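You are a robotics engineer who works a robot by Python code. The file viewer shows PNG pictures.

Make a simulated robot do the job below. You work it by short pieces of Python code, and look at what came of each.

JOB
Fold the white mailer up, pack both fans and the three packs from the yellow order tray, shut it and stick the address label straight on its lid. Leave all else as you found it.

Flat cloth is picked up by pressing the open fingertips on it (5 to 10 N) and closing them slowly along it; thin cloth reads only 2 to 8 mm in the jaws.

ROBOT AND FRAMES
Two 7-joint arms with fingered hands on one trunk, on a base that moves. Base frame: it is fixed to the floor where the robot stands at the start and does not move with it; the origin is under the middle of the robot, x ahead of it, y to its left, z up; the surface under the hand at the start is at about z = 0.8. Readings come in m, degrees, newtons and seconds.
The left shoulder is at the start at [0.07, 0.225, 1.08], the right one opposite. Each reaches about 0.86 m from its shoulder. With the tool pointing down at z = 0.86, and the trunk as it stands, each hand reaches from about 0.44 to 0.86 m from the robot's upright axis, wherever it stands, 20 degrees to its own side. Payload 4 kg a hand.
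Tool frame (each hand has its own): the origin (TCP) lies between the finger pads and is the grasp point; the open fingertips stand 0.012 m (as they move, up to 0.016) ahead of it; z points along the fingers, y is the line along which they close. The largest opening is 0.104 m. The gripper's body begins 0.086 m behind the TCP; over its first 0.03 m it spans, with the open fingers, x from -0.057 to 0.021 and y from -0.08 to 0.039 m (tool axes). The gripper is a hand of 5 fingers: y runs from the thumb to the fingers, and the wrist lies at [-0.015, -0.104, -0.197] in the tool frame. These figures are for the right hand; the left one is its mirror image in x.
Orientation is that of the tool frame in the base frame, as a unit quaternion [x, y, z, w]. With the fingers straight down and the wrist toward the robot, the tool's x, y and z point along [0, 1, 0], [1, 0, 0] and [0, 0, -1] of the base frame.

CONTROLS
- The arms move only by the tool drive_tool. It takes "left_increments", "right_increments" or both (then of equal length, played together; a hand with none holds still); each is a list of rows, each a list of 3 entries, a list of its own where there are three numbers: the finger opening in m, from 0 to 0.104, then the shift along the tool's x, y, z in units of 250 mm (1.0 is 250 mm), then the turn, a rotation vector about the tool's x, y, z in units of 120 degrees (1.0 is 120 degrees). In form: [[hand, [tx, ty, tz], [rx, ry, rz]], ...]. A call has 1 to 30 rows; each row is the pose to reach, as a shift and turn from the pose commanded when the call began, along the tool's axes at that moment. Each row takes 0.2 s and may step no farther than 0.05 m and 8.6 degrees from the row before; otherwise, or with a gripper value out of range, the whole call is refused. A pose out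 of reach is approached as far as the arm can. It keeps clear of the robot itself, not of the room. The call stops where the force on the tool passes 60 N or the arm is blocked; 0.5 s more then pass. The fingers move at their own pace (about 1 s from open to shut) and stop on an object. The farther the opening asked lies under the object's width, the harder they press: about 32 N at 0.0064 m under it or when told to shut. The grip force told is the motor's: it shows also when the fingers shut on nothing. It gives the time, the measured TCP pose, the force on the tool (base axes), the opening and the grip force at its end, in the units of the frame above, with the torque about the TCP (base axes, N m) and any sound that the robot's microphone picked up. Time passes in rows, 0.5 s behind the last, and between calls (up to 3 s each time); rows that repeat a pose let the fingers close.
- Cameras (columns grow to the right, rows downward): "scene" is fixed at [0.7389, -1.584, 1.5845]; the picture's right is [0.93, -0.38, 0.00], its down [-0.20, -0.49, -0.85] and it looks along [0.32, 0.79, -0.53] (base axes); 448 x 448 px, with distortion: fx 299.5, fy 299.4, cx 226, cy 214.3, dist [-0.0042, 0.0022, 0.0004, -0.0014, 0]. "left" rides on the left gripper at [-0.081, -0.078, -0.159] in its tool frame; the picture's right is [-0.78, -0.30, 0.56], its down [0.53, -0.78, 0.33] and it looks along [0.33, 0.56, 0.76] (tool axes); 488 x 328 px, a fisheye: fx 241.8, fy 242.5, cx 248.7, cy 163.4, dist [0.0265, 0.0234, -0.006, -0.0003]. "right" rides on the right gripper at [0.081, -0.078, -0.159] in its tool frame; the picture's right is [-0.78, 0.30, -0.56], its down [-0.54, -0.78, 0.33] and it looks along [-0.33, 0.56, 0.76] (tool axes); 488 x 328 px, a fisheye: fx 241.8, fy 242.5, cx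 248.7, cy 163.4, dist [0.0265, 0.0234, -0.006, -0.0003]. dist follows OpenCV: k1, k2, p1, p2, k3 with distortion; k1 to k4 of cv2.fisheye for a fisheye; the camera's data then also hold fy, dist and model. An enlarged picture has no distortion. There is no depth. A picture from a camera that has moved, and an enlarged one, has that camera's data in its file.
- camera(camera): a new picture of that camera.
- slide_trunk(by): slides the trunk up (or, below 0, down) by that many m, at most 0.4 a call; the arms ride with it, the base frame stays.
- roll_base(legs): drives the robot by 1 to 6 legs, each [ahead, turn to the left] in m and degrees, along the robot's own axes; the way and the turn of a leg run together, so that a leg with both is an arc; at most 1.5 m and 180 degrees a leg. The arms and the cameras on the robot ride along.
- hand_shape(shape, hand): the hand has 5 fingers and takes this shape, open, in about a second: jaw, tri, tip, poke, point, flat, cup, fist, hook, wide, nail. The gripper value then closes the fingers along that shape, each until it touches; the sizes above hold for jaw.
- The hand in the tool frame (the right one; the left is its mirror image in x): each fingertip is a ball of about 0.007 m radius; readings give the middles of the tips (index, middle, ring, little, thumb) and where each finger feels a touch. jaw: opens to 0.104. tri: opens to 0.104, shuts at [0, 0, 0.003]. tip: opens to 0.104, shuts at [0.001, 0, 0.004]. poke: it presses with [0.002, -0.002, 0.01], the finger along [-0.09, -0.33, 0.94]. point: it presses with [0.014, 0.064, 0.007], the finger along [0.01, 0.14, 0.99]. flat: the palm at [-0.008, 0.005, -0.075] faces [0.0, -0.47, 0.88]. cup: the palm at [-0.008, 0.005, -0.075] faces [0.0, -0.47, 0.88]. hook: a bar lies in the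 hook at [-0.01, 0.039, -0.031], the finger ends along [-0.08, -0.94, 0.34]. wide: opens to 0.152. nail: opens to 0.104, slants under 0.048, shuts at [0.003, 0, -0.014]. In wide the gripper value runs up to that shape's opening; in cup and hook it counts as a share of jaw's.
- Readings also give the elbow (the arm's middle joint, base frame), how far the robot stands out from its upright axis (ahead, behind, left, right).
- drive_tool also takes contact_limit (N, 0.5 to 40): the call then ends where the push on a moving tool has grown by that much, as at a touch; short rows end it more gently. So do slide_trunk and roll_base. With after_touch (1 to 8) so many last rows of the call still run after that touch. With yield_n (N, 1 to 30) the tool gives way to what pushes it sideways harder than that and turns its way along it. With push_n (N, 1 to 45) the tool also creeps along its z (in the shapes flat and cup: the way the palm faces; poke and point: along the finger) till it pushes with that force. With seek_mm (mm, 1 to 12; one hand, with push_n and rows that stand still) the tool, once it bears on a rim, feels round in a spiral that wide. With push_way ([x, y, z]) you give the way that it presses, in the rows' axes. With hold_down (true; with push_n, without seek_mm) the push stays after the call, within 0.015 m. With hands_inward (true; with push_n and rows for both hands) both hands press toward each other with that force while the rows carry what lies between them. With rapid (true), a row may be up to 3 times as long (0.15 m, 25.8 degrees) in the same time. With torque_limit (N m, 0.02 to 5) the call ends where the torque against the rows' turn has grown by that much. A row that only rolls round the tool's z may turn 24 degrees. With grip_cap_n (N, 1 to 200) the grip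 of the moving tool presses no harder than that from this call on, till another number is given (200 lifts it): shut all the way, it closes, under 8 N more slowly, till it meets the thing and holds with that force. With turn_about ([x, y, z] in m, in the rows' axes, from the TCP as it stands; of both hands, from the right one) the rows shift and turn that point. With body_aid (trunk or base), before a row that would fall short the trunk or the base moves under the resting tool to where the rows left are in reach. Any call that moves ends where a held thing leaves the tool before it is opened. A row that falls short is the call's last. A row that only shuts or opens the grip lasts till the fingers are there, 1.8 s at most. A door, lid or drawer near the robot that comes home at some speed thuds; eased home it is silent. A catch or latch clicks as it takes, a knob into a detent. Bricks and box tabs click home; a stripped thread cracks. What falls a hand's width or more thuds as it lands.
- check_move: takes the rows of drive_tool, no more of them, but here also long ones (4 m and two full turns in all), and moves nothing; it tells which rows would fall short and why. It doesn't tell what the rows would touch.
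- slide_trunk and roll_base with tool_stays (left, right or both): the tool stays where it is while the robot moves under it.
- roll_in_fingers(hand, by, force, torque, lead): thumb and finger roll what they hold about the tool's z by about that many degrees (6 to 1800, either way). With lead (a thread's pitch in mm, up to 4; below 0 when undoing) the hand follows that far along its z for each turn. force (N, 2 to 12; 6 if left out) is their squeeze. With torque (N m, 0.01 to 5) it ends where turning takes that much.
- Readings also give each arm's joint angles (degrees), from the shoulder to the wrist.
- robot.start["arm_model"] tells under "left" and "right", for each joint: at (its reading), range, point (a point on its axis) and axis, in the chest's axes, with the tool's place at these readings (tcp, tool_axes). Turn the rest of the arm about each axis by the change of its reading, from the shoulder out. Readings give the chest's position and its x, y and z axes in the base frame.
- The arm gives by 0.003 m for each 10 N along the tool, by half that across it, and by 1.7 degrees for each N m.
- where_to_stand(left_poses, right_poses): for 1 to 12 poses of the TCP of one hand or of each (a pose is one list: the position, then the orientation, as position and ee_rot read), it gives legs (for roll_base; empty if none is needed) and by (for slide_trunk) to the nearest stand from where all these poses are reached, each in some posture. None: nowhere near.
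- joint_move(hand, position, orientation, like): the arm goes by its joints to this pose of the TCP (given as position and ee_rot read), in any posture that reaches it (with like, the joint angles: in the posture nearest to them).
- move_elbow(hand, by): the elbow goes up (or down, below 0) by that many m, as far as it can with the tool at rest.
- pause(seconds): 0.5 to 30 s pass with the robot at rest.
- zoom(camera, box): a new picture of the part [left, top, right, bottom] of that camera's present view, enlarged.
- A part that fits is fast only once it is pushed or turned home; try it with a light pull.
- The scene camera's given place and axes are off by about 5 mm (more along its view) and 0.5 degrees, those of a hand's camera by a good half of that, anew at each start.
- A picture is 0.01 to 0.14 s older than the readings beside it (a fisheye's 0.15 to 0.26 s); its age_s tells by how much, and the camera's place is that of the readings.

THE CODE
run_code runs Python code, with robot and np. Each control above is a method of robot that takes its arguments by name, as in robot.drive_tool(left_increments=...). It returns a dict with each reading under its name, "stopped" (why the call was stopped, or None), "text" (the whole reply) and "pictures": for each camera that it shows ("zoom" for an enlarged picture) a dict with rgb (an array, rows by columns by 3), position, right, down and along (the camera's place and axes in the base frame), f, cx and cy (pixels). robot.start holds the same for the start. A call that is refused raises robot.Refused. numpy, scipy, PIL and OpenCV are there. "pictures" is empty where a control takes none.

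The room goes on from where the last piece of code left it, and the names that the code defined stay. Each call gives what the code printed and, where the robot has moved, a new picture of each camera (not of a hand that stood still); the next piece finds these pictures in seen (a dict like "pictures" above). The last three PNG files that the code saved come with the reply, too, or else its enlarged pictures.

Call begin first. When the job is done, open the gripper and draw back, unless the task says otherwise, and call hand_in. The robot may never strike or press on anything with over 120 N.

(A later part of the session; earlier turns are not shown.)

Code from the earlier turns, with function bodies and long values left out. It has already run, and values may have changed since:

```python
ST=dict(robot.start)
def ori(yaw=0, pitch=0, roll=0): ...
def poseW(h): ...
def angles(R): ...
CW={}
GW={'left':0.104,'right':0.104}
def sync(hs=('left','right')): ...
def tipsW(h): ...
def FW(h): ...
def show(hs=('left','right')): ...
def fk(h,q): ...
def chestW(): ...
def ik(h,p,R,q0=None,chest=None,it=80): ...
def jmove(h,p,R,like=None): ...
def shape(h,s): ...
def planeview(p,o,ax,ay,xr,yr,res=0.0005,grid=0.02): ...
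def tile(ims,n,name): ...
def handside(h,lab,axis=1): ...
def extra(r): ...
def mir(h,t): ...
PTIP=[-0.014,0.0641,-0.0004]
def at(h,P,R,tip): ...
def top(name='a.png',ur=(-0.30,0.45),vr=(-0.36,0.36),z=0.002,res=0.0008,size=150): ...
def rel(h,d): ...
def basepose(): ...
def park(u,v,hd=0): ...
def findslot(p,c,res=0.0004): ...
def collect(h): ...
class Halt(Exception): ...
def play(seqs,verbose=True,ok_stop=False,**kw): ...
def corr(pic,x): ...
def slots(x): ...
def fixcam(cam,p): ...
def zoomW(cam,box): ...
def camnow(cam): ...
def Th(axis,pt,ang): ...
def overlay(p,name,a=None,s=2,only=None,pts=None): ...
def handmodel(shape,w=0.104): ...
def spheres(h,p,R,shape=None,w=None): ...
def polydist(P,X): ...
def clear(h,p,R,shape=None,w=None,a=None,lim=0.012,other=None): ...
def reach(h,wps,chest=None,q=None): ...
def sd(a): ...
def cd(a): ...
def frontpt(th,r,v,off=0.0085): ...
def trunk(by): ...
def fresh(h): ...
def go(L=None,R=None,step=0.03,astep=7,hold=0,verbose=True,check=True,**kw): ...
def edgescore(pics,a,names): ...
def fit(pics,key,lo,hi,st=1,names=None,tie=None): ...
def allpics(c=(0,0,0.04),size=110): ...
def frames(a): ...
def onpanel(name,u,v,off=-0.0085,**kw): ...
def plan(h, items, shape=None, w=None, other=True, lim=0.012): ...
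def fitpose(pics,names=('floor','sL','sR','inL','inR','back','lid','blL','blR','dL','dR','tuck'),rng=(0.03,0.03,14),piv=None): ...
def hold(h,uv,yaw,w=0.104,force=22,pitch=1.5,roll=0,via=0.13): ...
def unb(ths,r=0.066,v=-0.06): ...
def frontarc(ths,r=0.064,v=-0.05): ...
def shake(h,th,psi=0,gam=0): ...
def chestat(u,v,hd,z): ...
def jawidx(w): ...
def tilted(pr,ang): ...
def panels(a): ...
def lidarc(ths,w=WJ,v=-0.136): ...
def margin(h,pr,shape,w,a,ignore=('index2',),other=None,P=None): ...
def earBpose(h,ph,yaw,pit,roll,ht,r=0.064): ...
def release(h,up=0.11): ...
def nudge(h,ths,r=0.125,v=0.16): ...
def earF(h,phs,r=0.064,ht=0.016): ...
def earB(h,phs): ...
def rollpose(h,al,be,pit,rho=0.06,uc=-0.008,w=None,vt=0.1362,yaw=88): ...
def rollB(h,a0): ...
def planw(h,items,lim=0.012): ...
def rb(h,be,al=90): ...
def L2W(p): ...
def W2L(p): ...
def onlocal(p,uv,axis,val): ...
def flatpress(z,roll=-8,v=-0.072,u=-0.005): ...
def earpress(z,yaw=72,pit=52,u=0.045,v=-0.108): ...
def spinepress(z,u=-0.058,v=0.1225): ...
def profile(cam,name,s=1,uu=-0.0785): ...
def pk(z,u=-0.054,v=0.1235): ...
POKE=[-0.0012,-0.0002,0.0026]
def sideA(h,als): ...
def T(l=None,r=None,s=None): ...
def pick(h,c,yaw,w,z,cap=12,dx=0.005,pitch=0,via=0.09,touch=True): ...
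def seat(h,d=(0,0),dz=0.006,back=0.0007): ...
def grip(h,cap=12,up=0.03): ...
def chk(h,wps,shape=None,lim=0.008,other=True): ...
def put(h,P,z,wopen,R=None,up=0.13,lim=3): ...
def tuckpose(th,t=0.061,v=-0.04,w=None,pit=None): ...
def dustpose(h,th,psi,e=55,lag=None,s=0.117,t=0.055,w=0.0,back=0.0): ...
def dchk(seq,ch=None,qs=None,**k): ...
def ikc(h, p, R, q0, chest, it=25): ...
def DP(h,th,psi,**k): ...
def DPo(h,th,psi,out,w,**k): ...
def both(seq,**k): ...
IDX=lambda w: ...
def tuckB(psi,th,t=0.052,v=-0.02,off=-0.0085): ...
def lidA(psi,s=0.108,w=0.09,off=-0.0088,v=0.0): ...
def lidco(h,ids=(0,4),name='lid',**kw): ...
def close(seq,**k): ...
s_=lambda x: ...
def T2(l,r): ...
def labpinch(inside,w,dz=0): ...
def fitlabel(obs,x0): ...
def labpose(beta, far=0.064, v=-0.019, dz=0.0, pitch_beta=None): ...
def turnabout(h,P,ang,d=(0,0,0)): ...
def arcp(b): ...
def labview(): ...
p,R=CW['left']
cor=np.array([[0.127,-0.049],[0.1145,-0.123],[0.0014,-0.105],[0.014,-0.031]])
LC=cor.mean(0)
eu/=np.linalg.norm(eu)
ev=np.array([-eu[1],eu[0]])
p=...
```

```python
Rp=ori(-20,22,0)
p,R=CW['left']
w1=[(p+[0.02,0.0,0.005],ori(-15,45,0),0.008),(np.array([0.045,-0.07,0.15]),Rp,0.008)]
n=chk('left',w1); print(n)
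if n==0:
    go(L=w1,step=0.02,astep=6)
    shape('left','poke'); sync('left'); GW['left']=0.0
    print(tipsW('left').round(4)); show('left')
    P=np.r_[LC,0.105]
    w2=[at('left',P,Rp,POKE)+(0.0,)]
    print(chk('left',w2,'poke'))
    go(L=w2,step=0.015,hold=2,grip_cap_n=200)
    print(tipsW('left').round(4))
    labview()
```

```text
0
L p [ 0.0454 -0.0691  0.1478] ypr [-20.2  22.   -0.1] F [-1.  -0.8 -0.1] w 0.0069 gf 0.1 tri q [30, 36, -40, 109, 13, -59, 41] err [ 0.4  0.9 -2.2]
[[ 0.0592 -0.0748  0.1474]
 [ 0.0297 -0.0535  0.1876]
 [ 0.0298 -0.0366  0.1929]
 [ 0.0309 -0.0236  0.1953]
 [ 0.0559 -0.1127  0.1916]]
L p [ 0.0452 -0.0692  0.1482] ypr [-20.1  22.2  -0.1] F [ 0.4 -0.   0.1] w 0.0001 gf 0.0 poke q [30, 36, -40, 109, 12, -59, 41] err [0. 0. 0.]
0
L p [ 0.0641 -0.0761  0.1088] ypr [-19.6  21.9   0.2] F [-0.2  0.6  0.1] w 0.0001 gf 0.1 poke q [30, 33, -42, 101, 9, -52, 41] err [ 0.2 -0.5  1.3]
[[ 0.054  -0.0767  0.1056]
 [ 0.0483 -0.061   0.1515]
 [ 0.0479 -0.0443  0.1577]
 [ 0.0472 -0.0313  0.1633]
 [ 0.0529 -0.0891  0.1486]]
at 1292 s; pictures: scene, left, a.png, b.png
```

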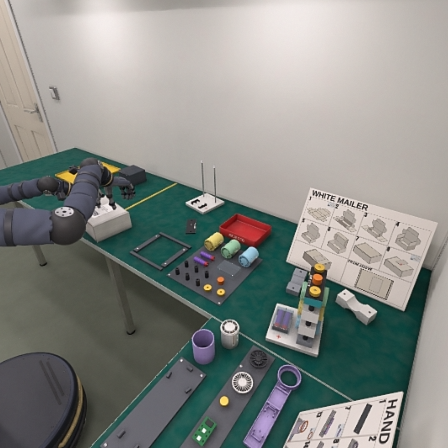

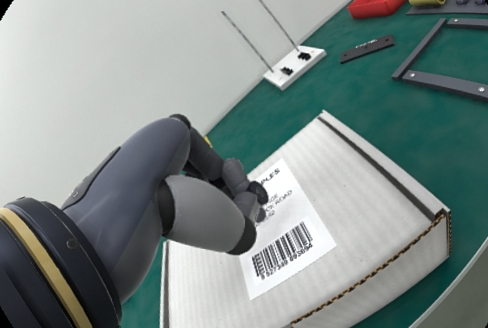

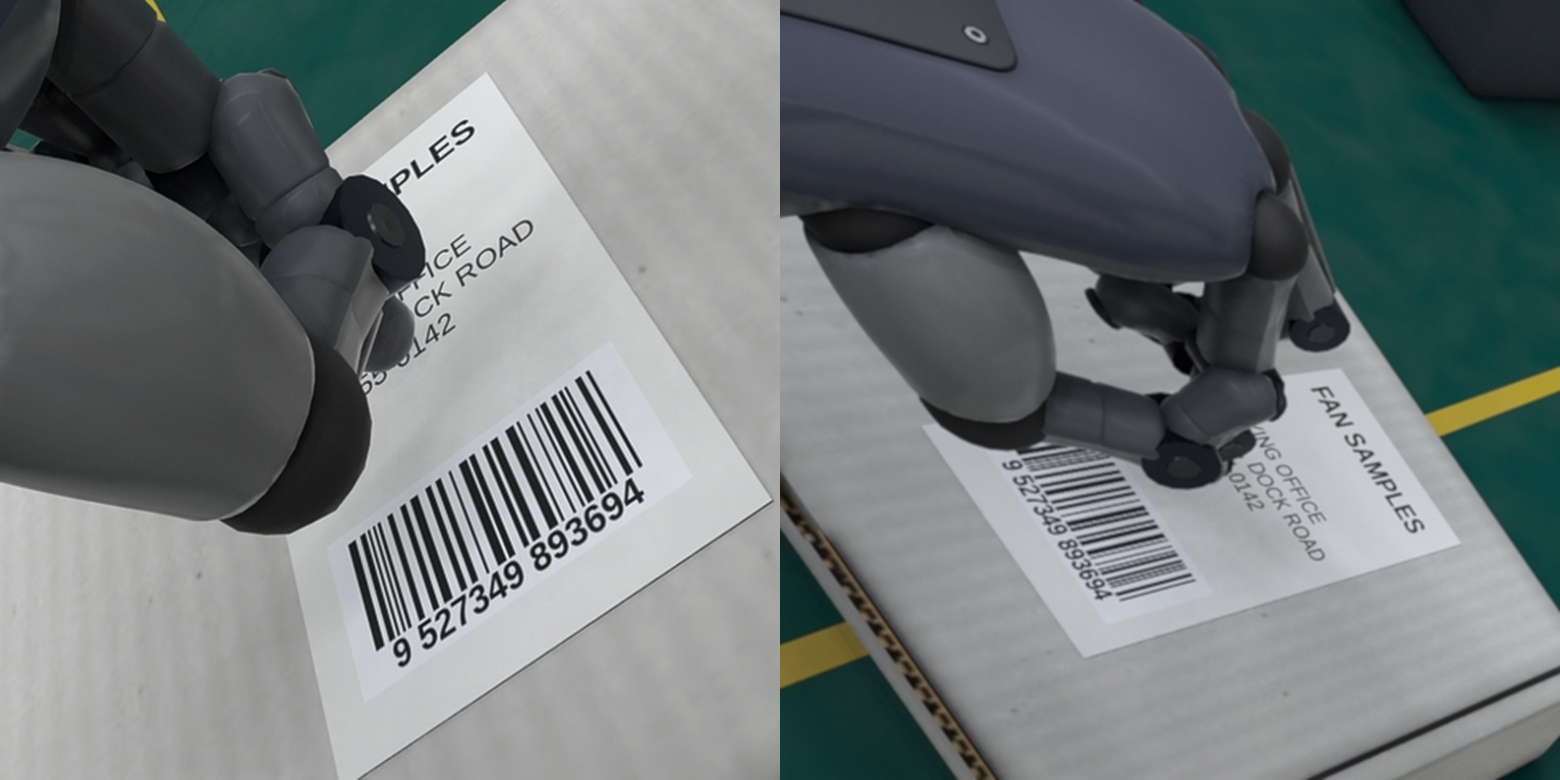

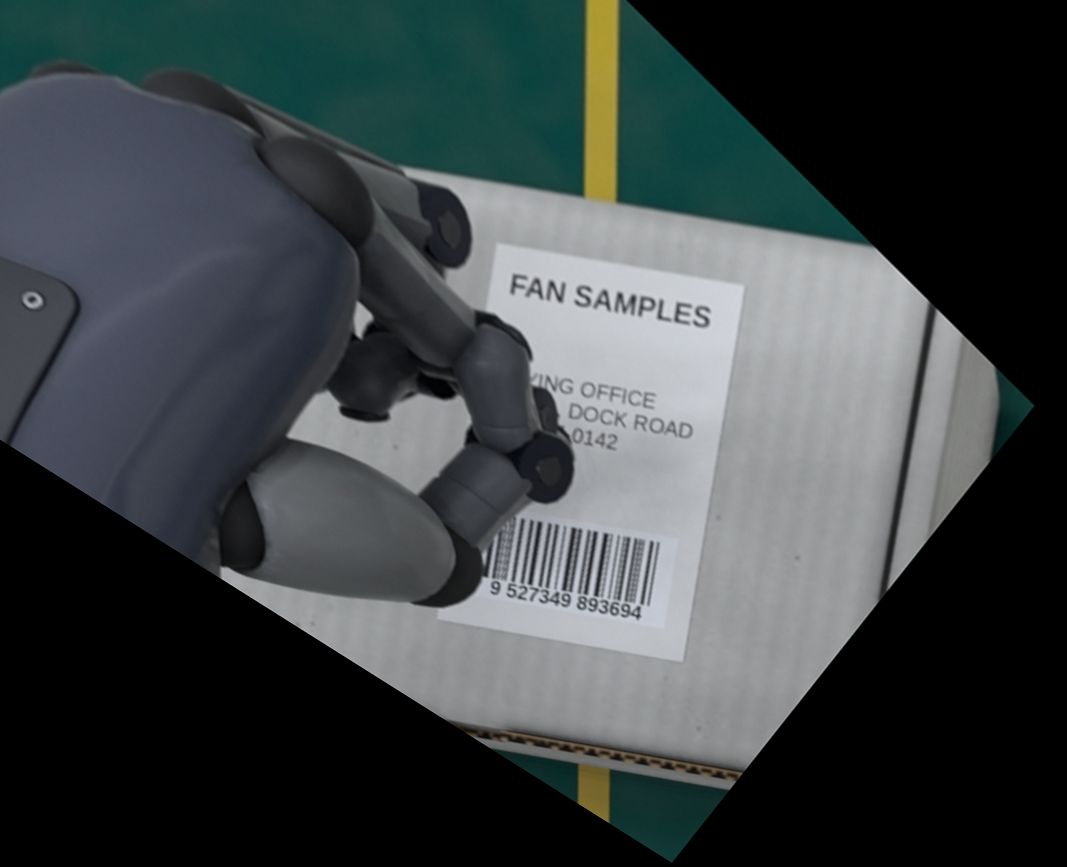

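```python
TIP=np.array(ST['left_fingertips'][0]); print(TIP)
def tipat(P,R=None):
    R=R or Rp
    return (np.array(P,float)-R.apply(TIP),R,0.0)
def press(xy,F=12,hold=8,zup=0.103):
    go(L=[tipat([xy[0],xy[1],zup])],step=0.012,hold=1,verbose=False)
    r=go(L=[tipat([xy[0],xy[1],0.080])],step=0.002,contact_limit=3,verbose=False,ok_stop=True)
    print('touch at',tipsW('left')[0].round(4),FW('left').round(1),r['stopped'])
    sync('left')
    way=CW['left'][1].inv().apply([0,0,-1])
    r=go(L=[(CW['left'][0],)],hold=hold,push_n=F,push_way=way.tolist(),verbose=False,check=False)
    print('pressed at',tipsW('left')[0].round(4),FW('left').round(1),r['stopped'],r.get('left_touch'))
    return r
r=press(LC,12,12)
print(r['text'])
labview()
```

```text
[-0.0039 -0.0099 -0.0005]
  >> stopped in row 10 (left hand): the force on the tool changed by as much as was asked; the commanded pose now lies on the row's line, as far along as the tool got
touch at [ 0.0641 -0.0775  0.0887] [-0.7  0.6  1.1] stopped in row 10 (left hand): the force on the tool changed by as much as was asked; the commanded pose now lies on the row's line, as far along as the tool got
pressed at [ 0.0722 -0.0796  0.0876] [-2.   1.  12.1] None [[-0.0046, 0.0007, 0.0097], None, None, None, None]
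time_s: 1298.3
left_position: [0.6663, -0.274, 0.8903]
left_ee_rot: [0.615, 0.763, 0.154, 0.124]
left_force: [-2.2, -0.2, 12.1]
left_mean force: [-2.08, 0.7, 10.58]
left_moment: [-0.07, -0.08, -0.02]
left_width: 0.0001
left_finger_force: 0.1
left_shape: poke
left_fingertips: [[-0.0028, -0.002, 0.0021], [0.0091, -0.0026, -0.0471], [0.0247, -0.0059, -0.055], [0.0367, -0.0084, -0.062], [-0.0162, 0.0088, -0.0378]]
left_touch: [[-0.0046, 0.0007, 0.0097], -, -, -, -]
left_joint angles: [29.4, 31.5, -41.7, 96.6, 7.6, -48.2, 40.8]
left_elbow: [0.1982, -0.2186, 1.0008]
right_position: [0.738, -0.4565, 1.0008]
right_ee_rot: [0.34, 0.94, 0.026, 0.011]
right_force: [0.0, -0.4, -0.5]
right_mean force: [0.1, 0.08, 0.17]
right_moment: [0.01, 0.0, -0.01]
right_width: 0.0593
right_finger_force: 0.1
right_shape: jaw
right_fingertips: [[0.0056, 0.037, 0.0034], [-0.0116, 0.0377, 0.0039], [-0.0291, 0.0384, 0.0], [-0.0422, 0.0397, -0.0122], [-0.0004, -0.037, 0.0029]]
right_joint angles: [74.7, 26.6, -77.0, 86.7, 54.5, -60.6, 34.5]
right_elbow: [0.6006, -0.8553, 1.17]
left joints allow a turn about the tool's z of: [40.0, -120.0]
trunk travel left (down, up): [-0.739, 0.201]
robot x, y, heading: [0.1324, -0.6572, 21.9]
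stands out: [0.71, 0.27, 0.466, 0.429]
chest position: [0.1294, -0.6595, 1.2444]
chest axes: [[0.9282, 0.372, 0.0017], [-0.372, 0.9282, 0.0001], [-0.0015, -0.0008, 1.0]]
at 1298 s; pictures: scene, left, a.png, b.png
```

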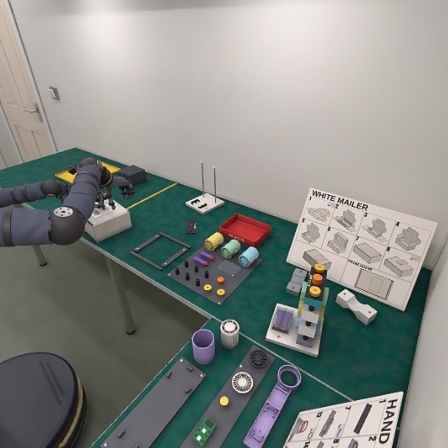

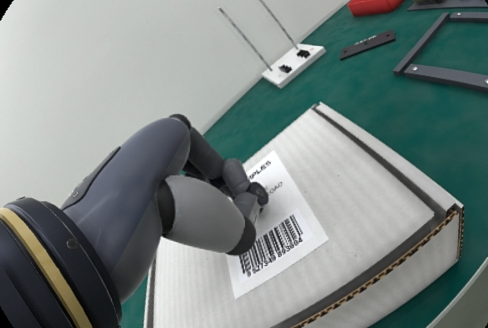

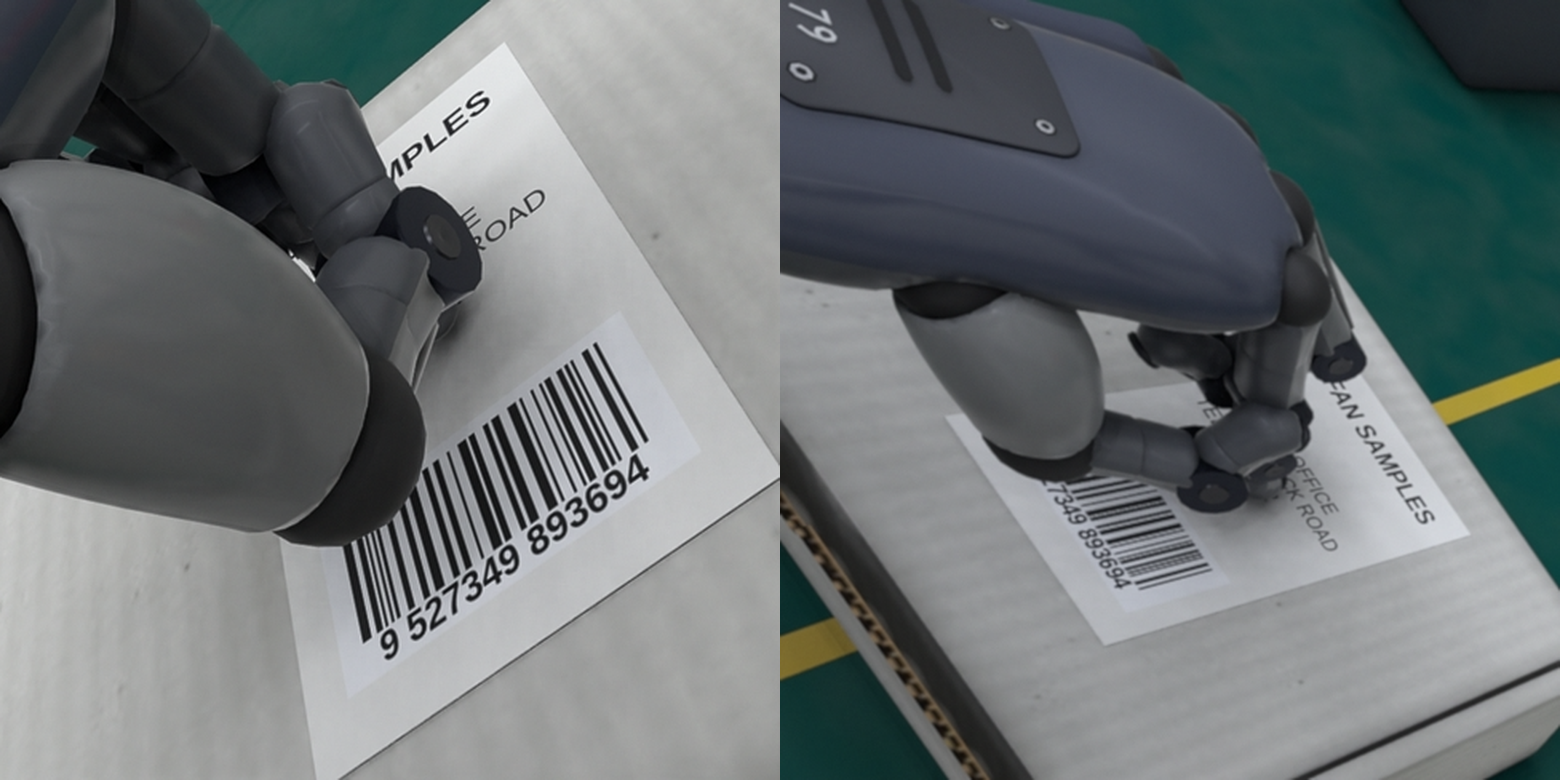

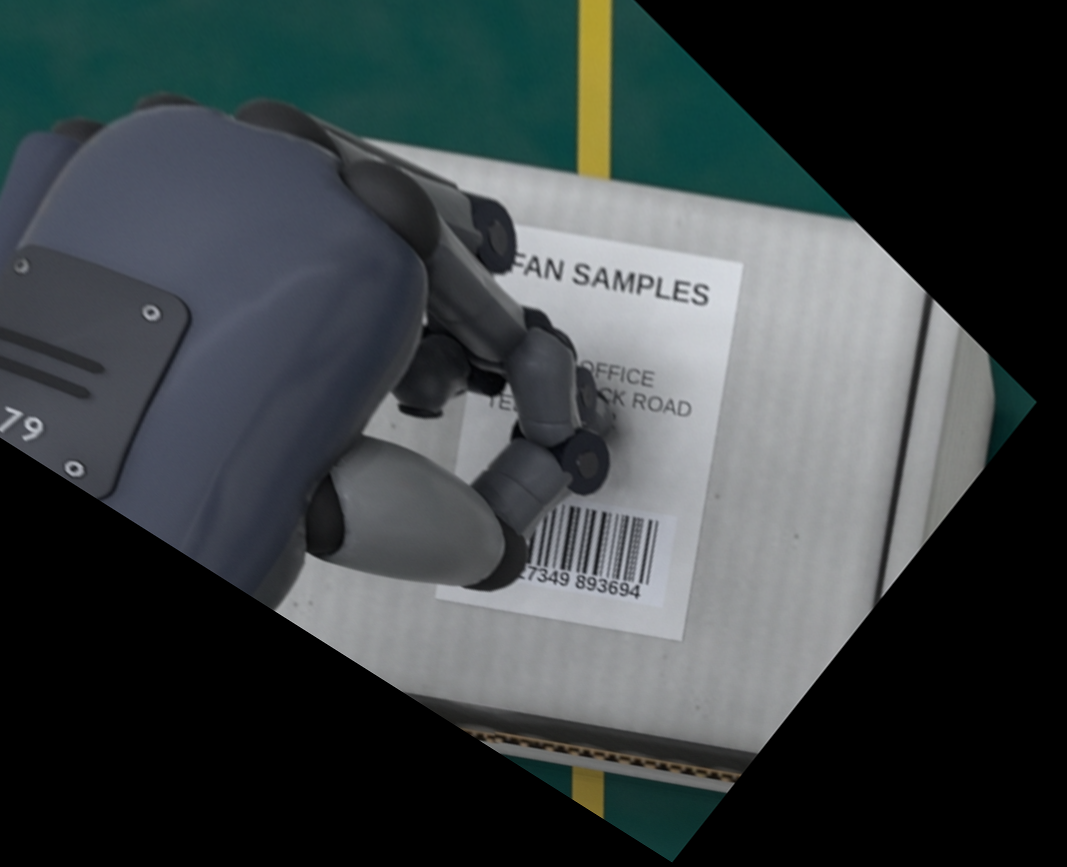

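```python
sync('left')
p,R=CW['left']
go(L=[(p+[0,0,0.006],)],step=0.0008,hold=1)
print(tipsW('left')[0].round(4))
p,R=CW['left']
go(L=[(p+[0,0,0.016],)],step=0.003,hold=1)
print(tipsW('left')[0].round(4))
labview()
```

```text
touch left [[-0.0047, 0.0006, 0.0095], None, None, None, None]
L p [ 0.075  -0.0777  0.0917] ypr [-19.8  22.2  -0. ] F [-1.7  0.7  7.7] w 0.0001 gf 0.0 poke q [30, 32, -42, 97, 8, -49, 41] err [ 0.8 -0.4 -4.6]
[ 0.073 -0.08   0.089]
L p [ 0.0747 -0.0778  0.1045] ypr [-19.8  22.1   0. ] F [-0.2  0.6  0.1] w 0.0001 gf 0.0 poke q [31, 32, -42, 98, 10, -51, 40] err [ 0.5 -0.5 -7.8]
[ 0.076  -0.0806  0.102 ]
at 1302 s; pictures: scene, left, a.png, b.png
```

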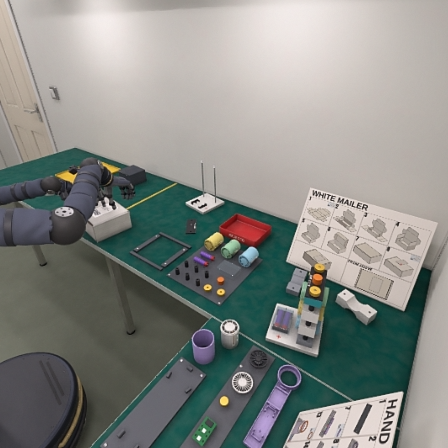

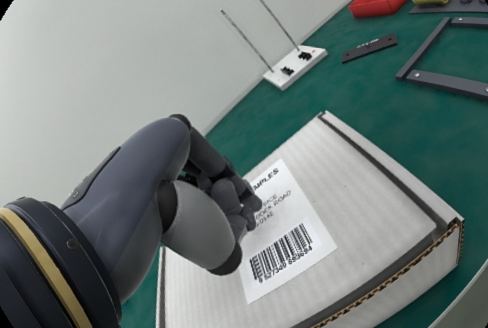

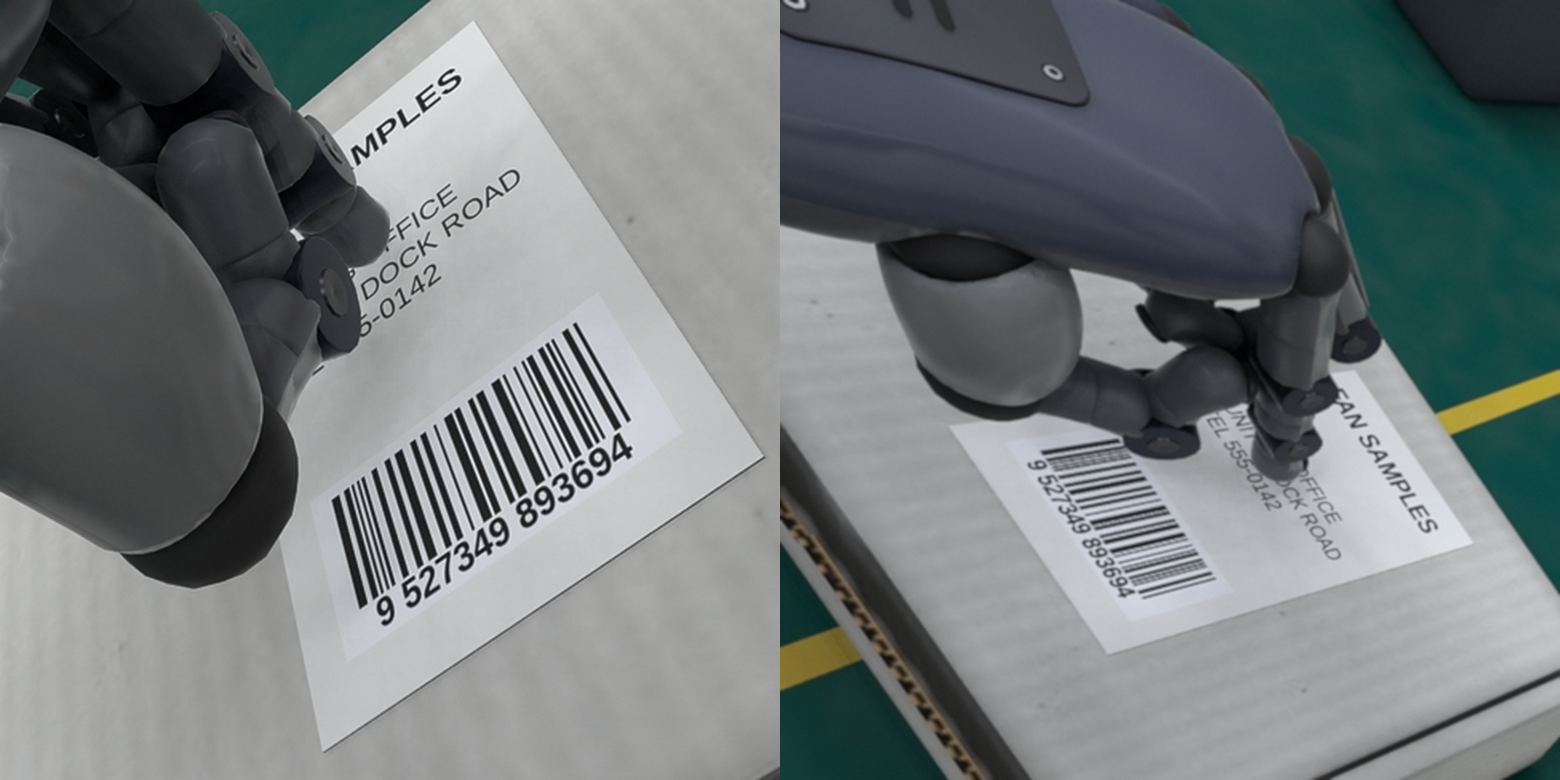

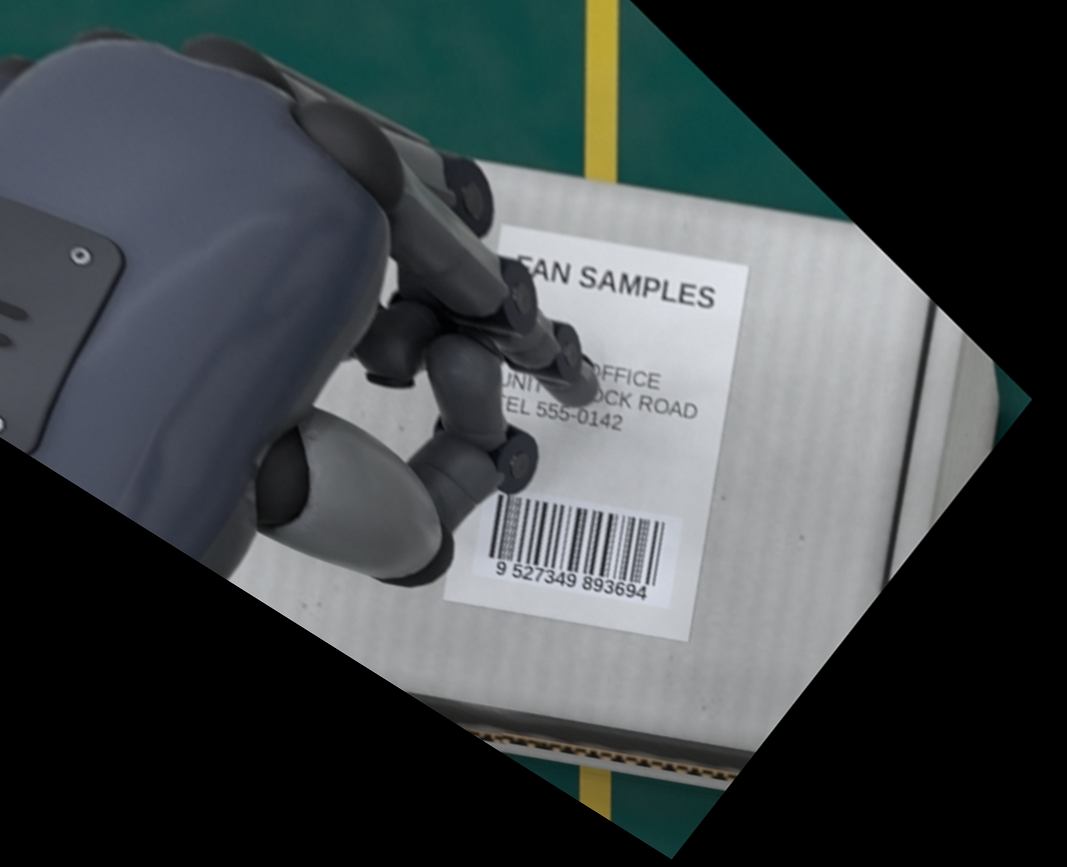

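```python
sync('left')
TIP=np.array(ST['left_fingertips'][0]); print(TIP)
LC=np.array([0.0705,-0.078])
r=press(LC,10,8)
sync('left')
way=CW['left'][1].inv().apply([0,0,-1]).tolist()
for k in range(4):
    p=CW['left'][0]
    r=go(L=[(p-np.r_[eu,0]*0.002,)],step=0.0007,hold=1,push_n=10,push_way=way,verbose=False,check=False)
    print(tipsW('left')[0].round(4),FW('left').round(1))
labview()
```

```text
[-0.0022  0.0011  0.0031]
  >> stopped in row 10 (left hand): the force on the tool changed by as much as was asked; the commanded pose now lies on the row's line, as far along as the tool got
touch at [ 0.0691 -0.0771  0.0876] [0.7 0.2 0. ] stopped in row 10 (left hand): the force on the tool changed by as much as was asked; the commanded pose now lies on the row's line, as far along as the tool got
pressed at [ 0.0683 -0.0773  0.0885] [-1.3  1.3  9.3] None [[-0.0056, 0.004, 0.0107], None, None, None, None]
[ 0.071  -0.0783  0.0887] [0.6 1.2 9.3]
[ 0.0709 -0.0777  0.0878] [ 2.1  1.1 10.2]
[ 0.0638 -0.0767  0.0898] [ 1.4 -0.9 11. ]
[ 0.0561 -0.0766  0.0882] [-0.6 -0.2  7.7]
at 1312 s; pictures: scene, left, a.png, b.png
```

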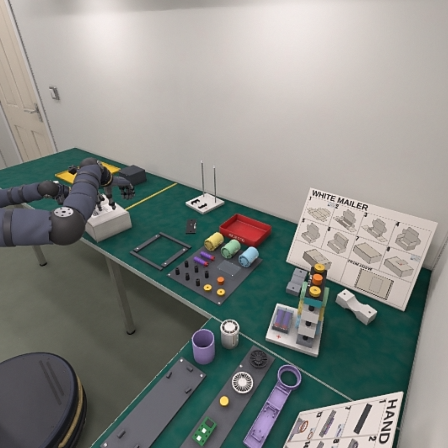

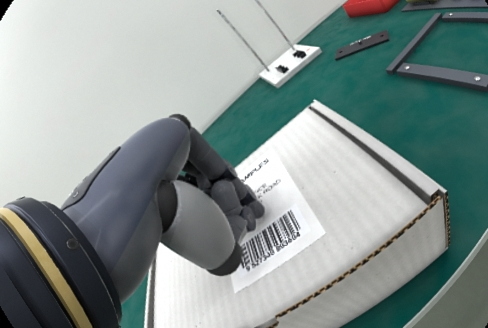

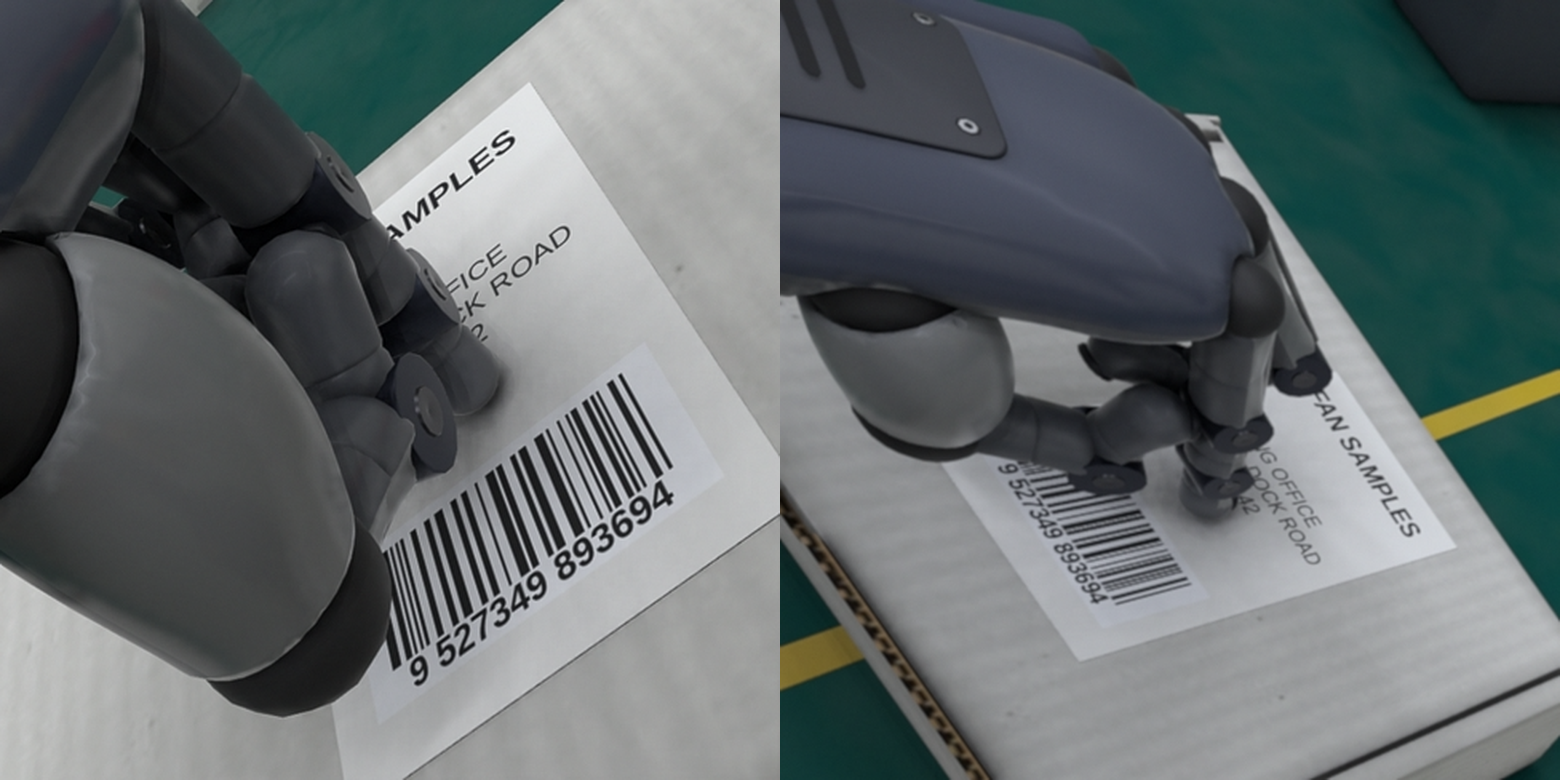

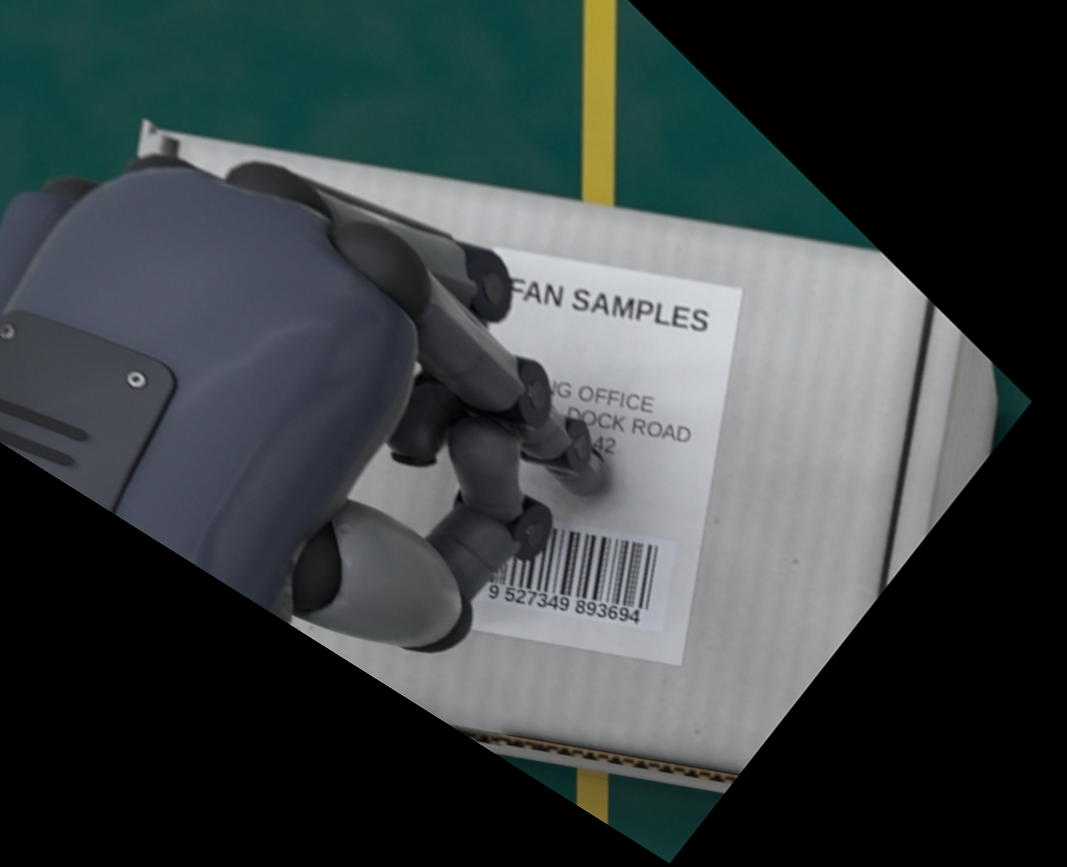

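```python
def lift():
    sync('left'); p=CW['left'][0]
    go(L=[(p+[0,0,0.022],)],step=0.004,hold=1,verbose=False); sync('left')
lift()
TIP=np.array(ST['left_fingertips'][0]); print(TIP); show('left')
LC=np.array([0.0635,-0.0765])
for a,b in[(0.044,0.026),(0.044,-0.026)]:
    press(LC+a*eu+b*ev,11,9); lift()
    TIP=np.array(ST['left_fingertips'][0])
labview()
```

```text
[-0.0022  0.0003  0.0024]
L p [ 0.0619 -0.0732  0.1064] ypr [-20.2  21.9   0.1] F [-0.5 -0.5  0.5] w 0.0001 gf 0.0 poke q [29, 33, -41, 101, 10, -52, 40] err [0. 0. 0.]
  >> stopped in row 10 (left hand): the force on the tool changed by as much as was asked; the commanded pose now lies on the row's line, as far along as the tool got
touch at [ 0.1102 -0.0592  0.0896] [0.2 0.3 1.3] stopped in row 10 (left hand): the force on the tool changed by as much as was asked; the commanded pose now lies on the row's line, as far along as the tool got
pressed at [ 0.1125 -0.059   0.0909] [-3.4  1.  11.2] None [[-0.0046, 0.0041, 0.0112], None, None, None, None]
  >> stopped in row 10 (left hand): the force on the tool changed by as much as was asked; the commanded pose now lies on the row's line, as far along as the tool got
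touch at [ 0.1048 -0.1103  0.0897] [-0.7  1.4  1. ] stopped in row 10 (left hand): the force on the tool changed by as much as was asked; the commanded pose now lies on the row's line, as far along as the tool got
pressed at [ 0.104  -0.1095  0.0897] [-1.5  0.7 10.6] None [[-0.0052, 0.0038, 0.0109], None, None, None, None]
at 1330 s; pictures: scene, left, a.png, b.png
```

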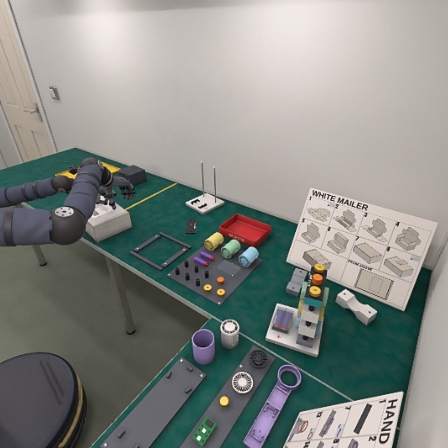

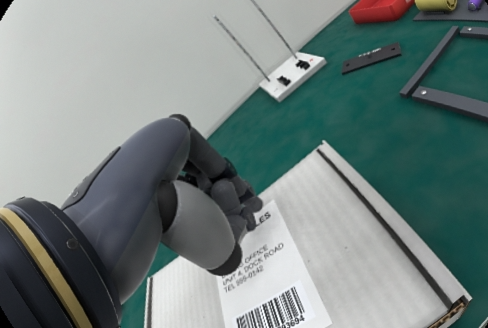

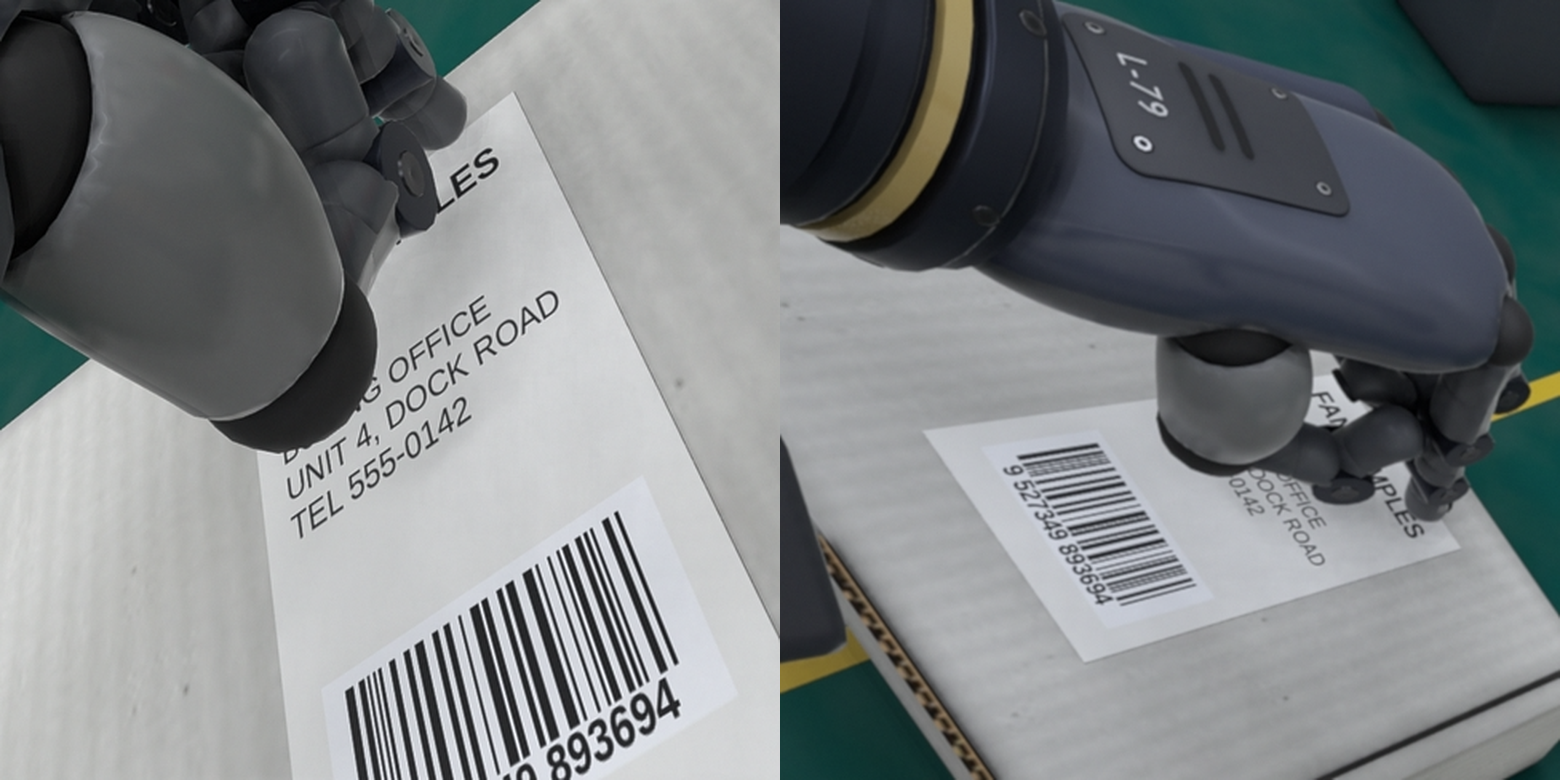

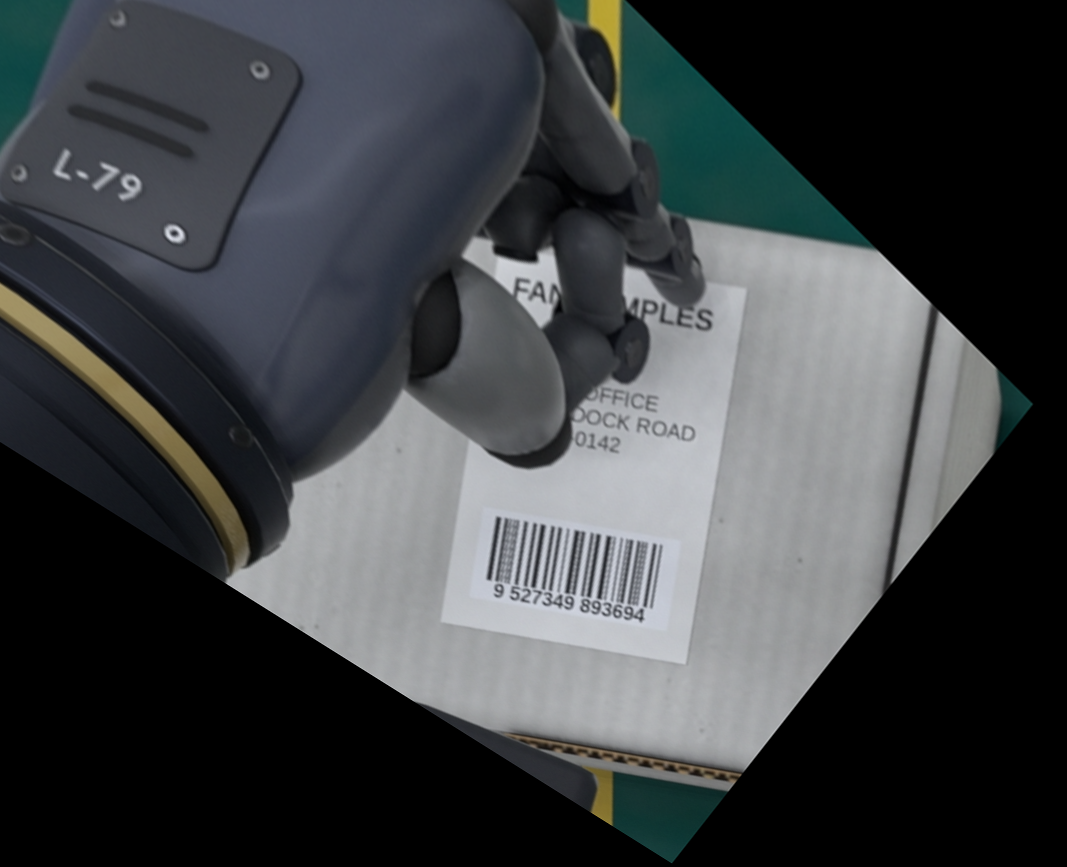

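```python
for a,b in[(0.0,-0.026),(0.0,0.026),(-0.044,0.026),(-0.044,-0.026)]:
    press(LC+a*eu+b*ev,11,9); lift()
    TIP=np.array(ST['left_fingertips'][0])
labview()
```

```text
>> stopped in row 10 (left hand): the force on the tool changed by as much as was asked; the commanded pose now lies on the row's line, as far along as the tool got
touch at [ 0.0594 -0.1025  0.0895] [-0.1 -0.1  1.3] stopped in row 10 (left hand): the force on the tool changed by as much as was asked; the commanded pose now lies on the row's line, as far along as the tool got
pressed at [ 0.0579 -0.1022  0.0886] [-2.   1.4 10.3] None [[-0.0047, 0.0032, 0.0102], None, None, None, None]
  >> stopped in row 10 (left hand): the force on the tool changed by as much as was asked; the commanded pose now lies on the row's line, as far along as the tool got
touch at [ 0.0649 -0.0518  0.091 ] [-0.7 -0.9  1.4] stopped in row 10 (left hand): the force on the tool changed by as much as was asked; the commanded pose now lies on the row's line, as far along as the tool got
pressed at [ 0.0649 -0.0518  0.0906] [-0.8  0.4 12. ] None [[-0.0048, 0.0047, 0.0107], None, None, None, None]
  >> stopped in row 11 (left hand): the force on the tool changed by as much as was asked; the commanded pose now lies on the row's line, as far along as the tool got
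touch at [ 0.0256 -0.0453  0.0872] [0.  0.6 1.7] stopped in row 11 (left hand): the force on the tool changed by as much as was asked; the commanded pose now lies on the row's line, as far along as the tool got
pressed at [ 0.0281 -0.0439  0.0866] [-1.7  1.9 11.4] None [[-0.0054, 0.004, 0.0107], None, None, None, None]
  >> stopped in row 11 (left hand): the force on the tool changed by as much as was asked; the commanded pose now lies on the row's line, as far along as the tool got
touch at [ 0.0146 -0.0947  0.0878] [-0.3  0.5  0.6] stopped in row 11 (left hand): the force on the tool changed by as much as was asked; the commanded pose now lies on the row's line, as far along as the tool got
pressed at [ 0.0146 -0.0948  0.0874] [ 1.   1.6 10.6] None [[-0.0045, 0.0043, 0.0111], None, None, None, None]
at 1362 s; pictures: scene, left, a.png, b.png
```

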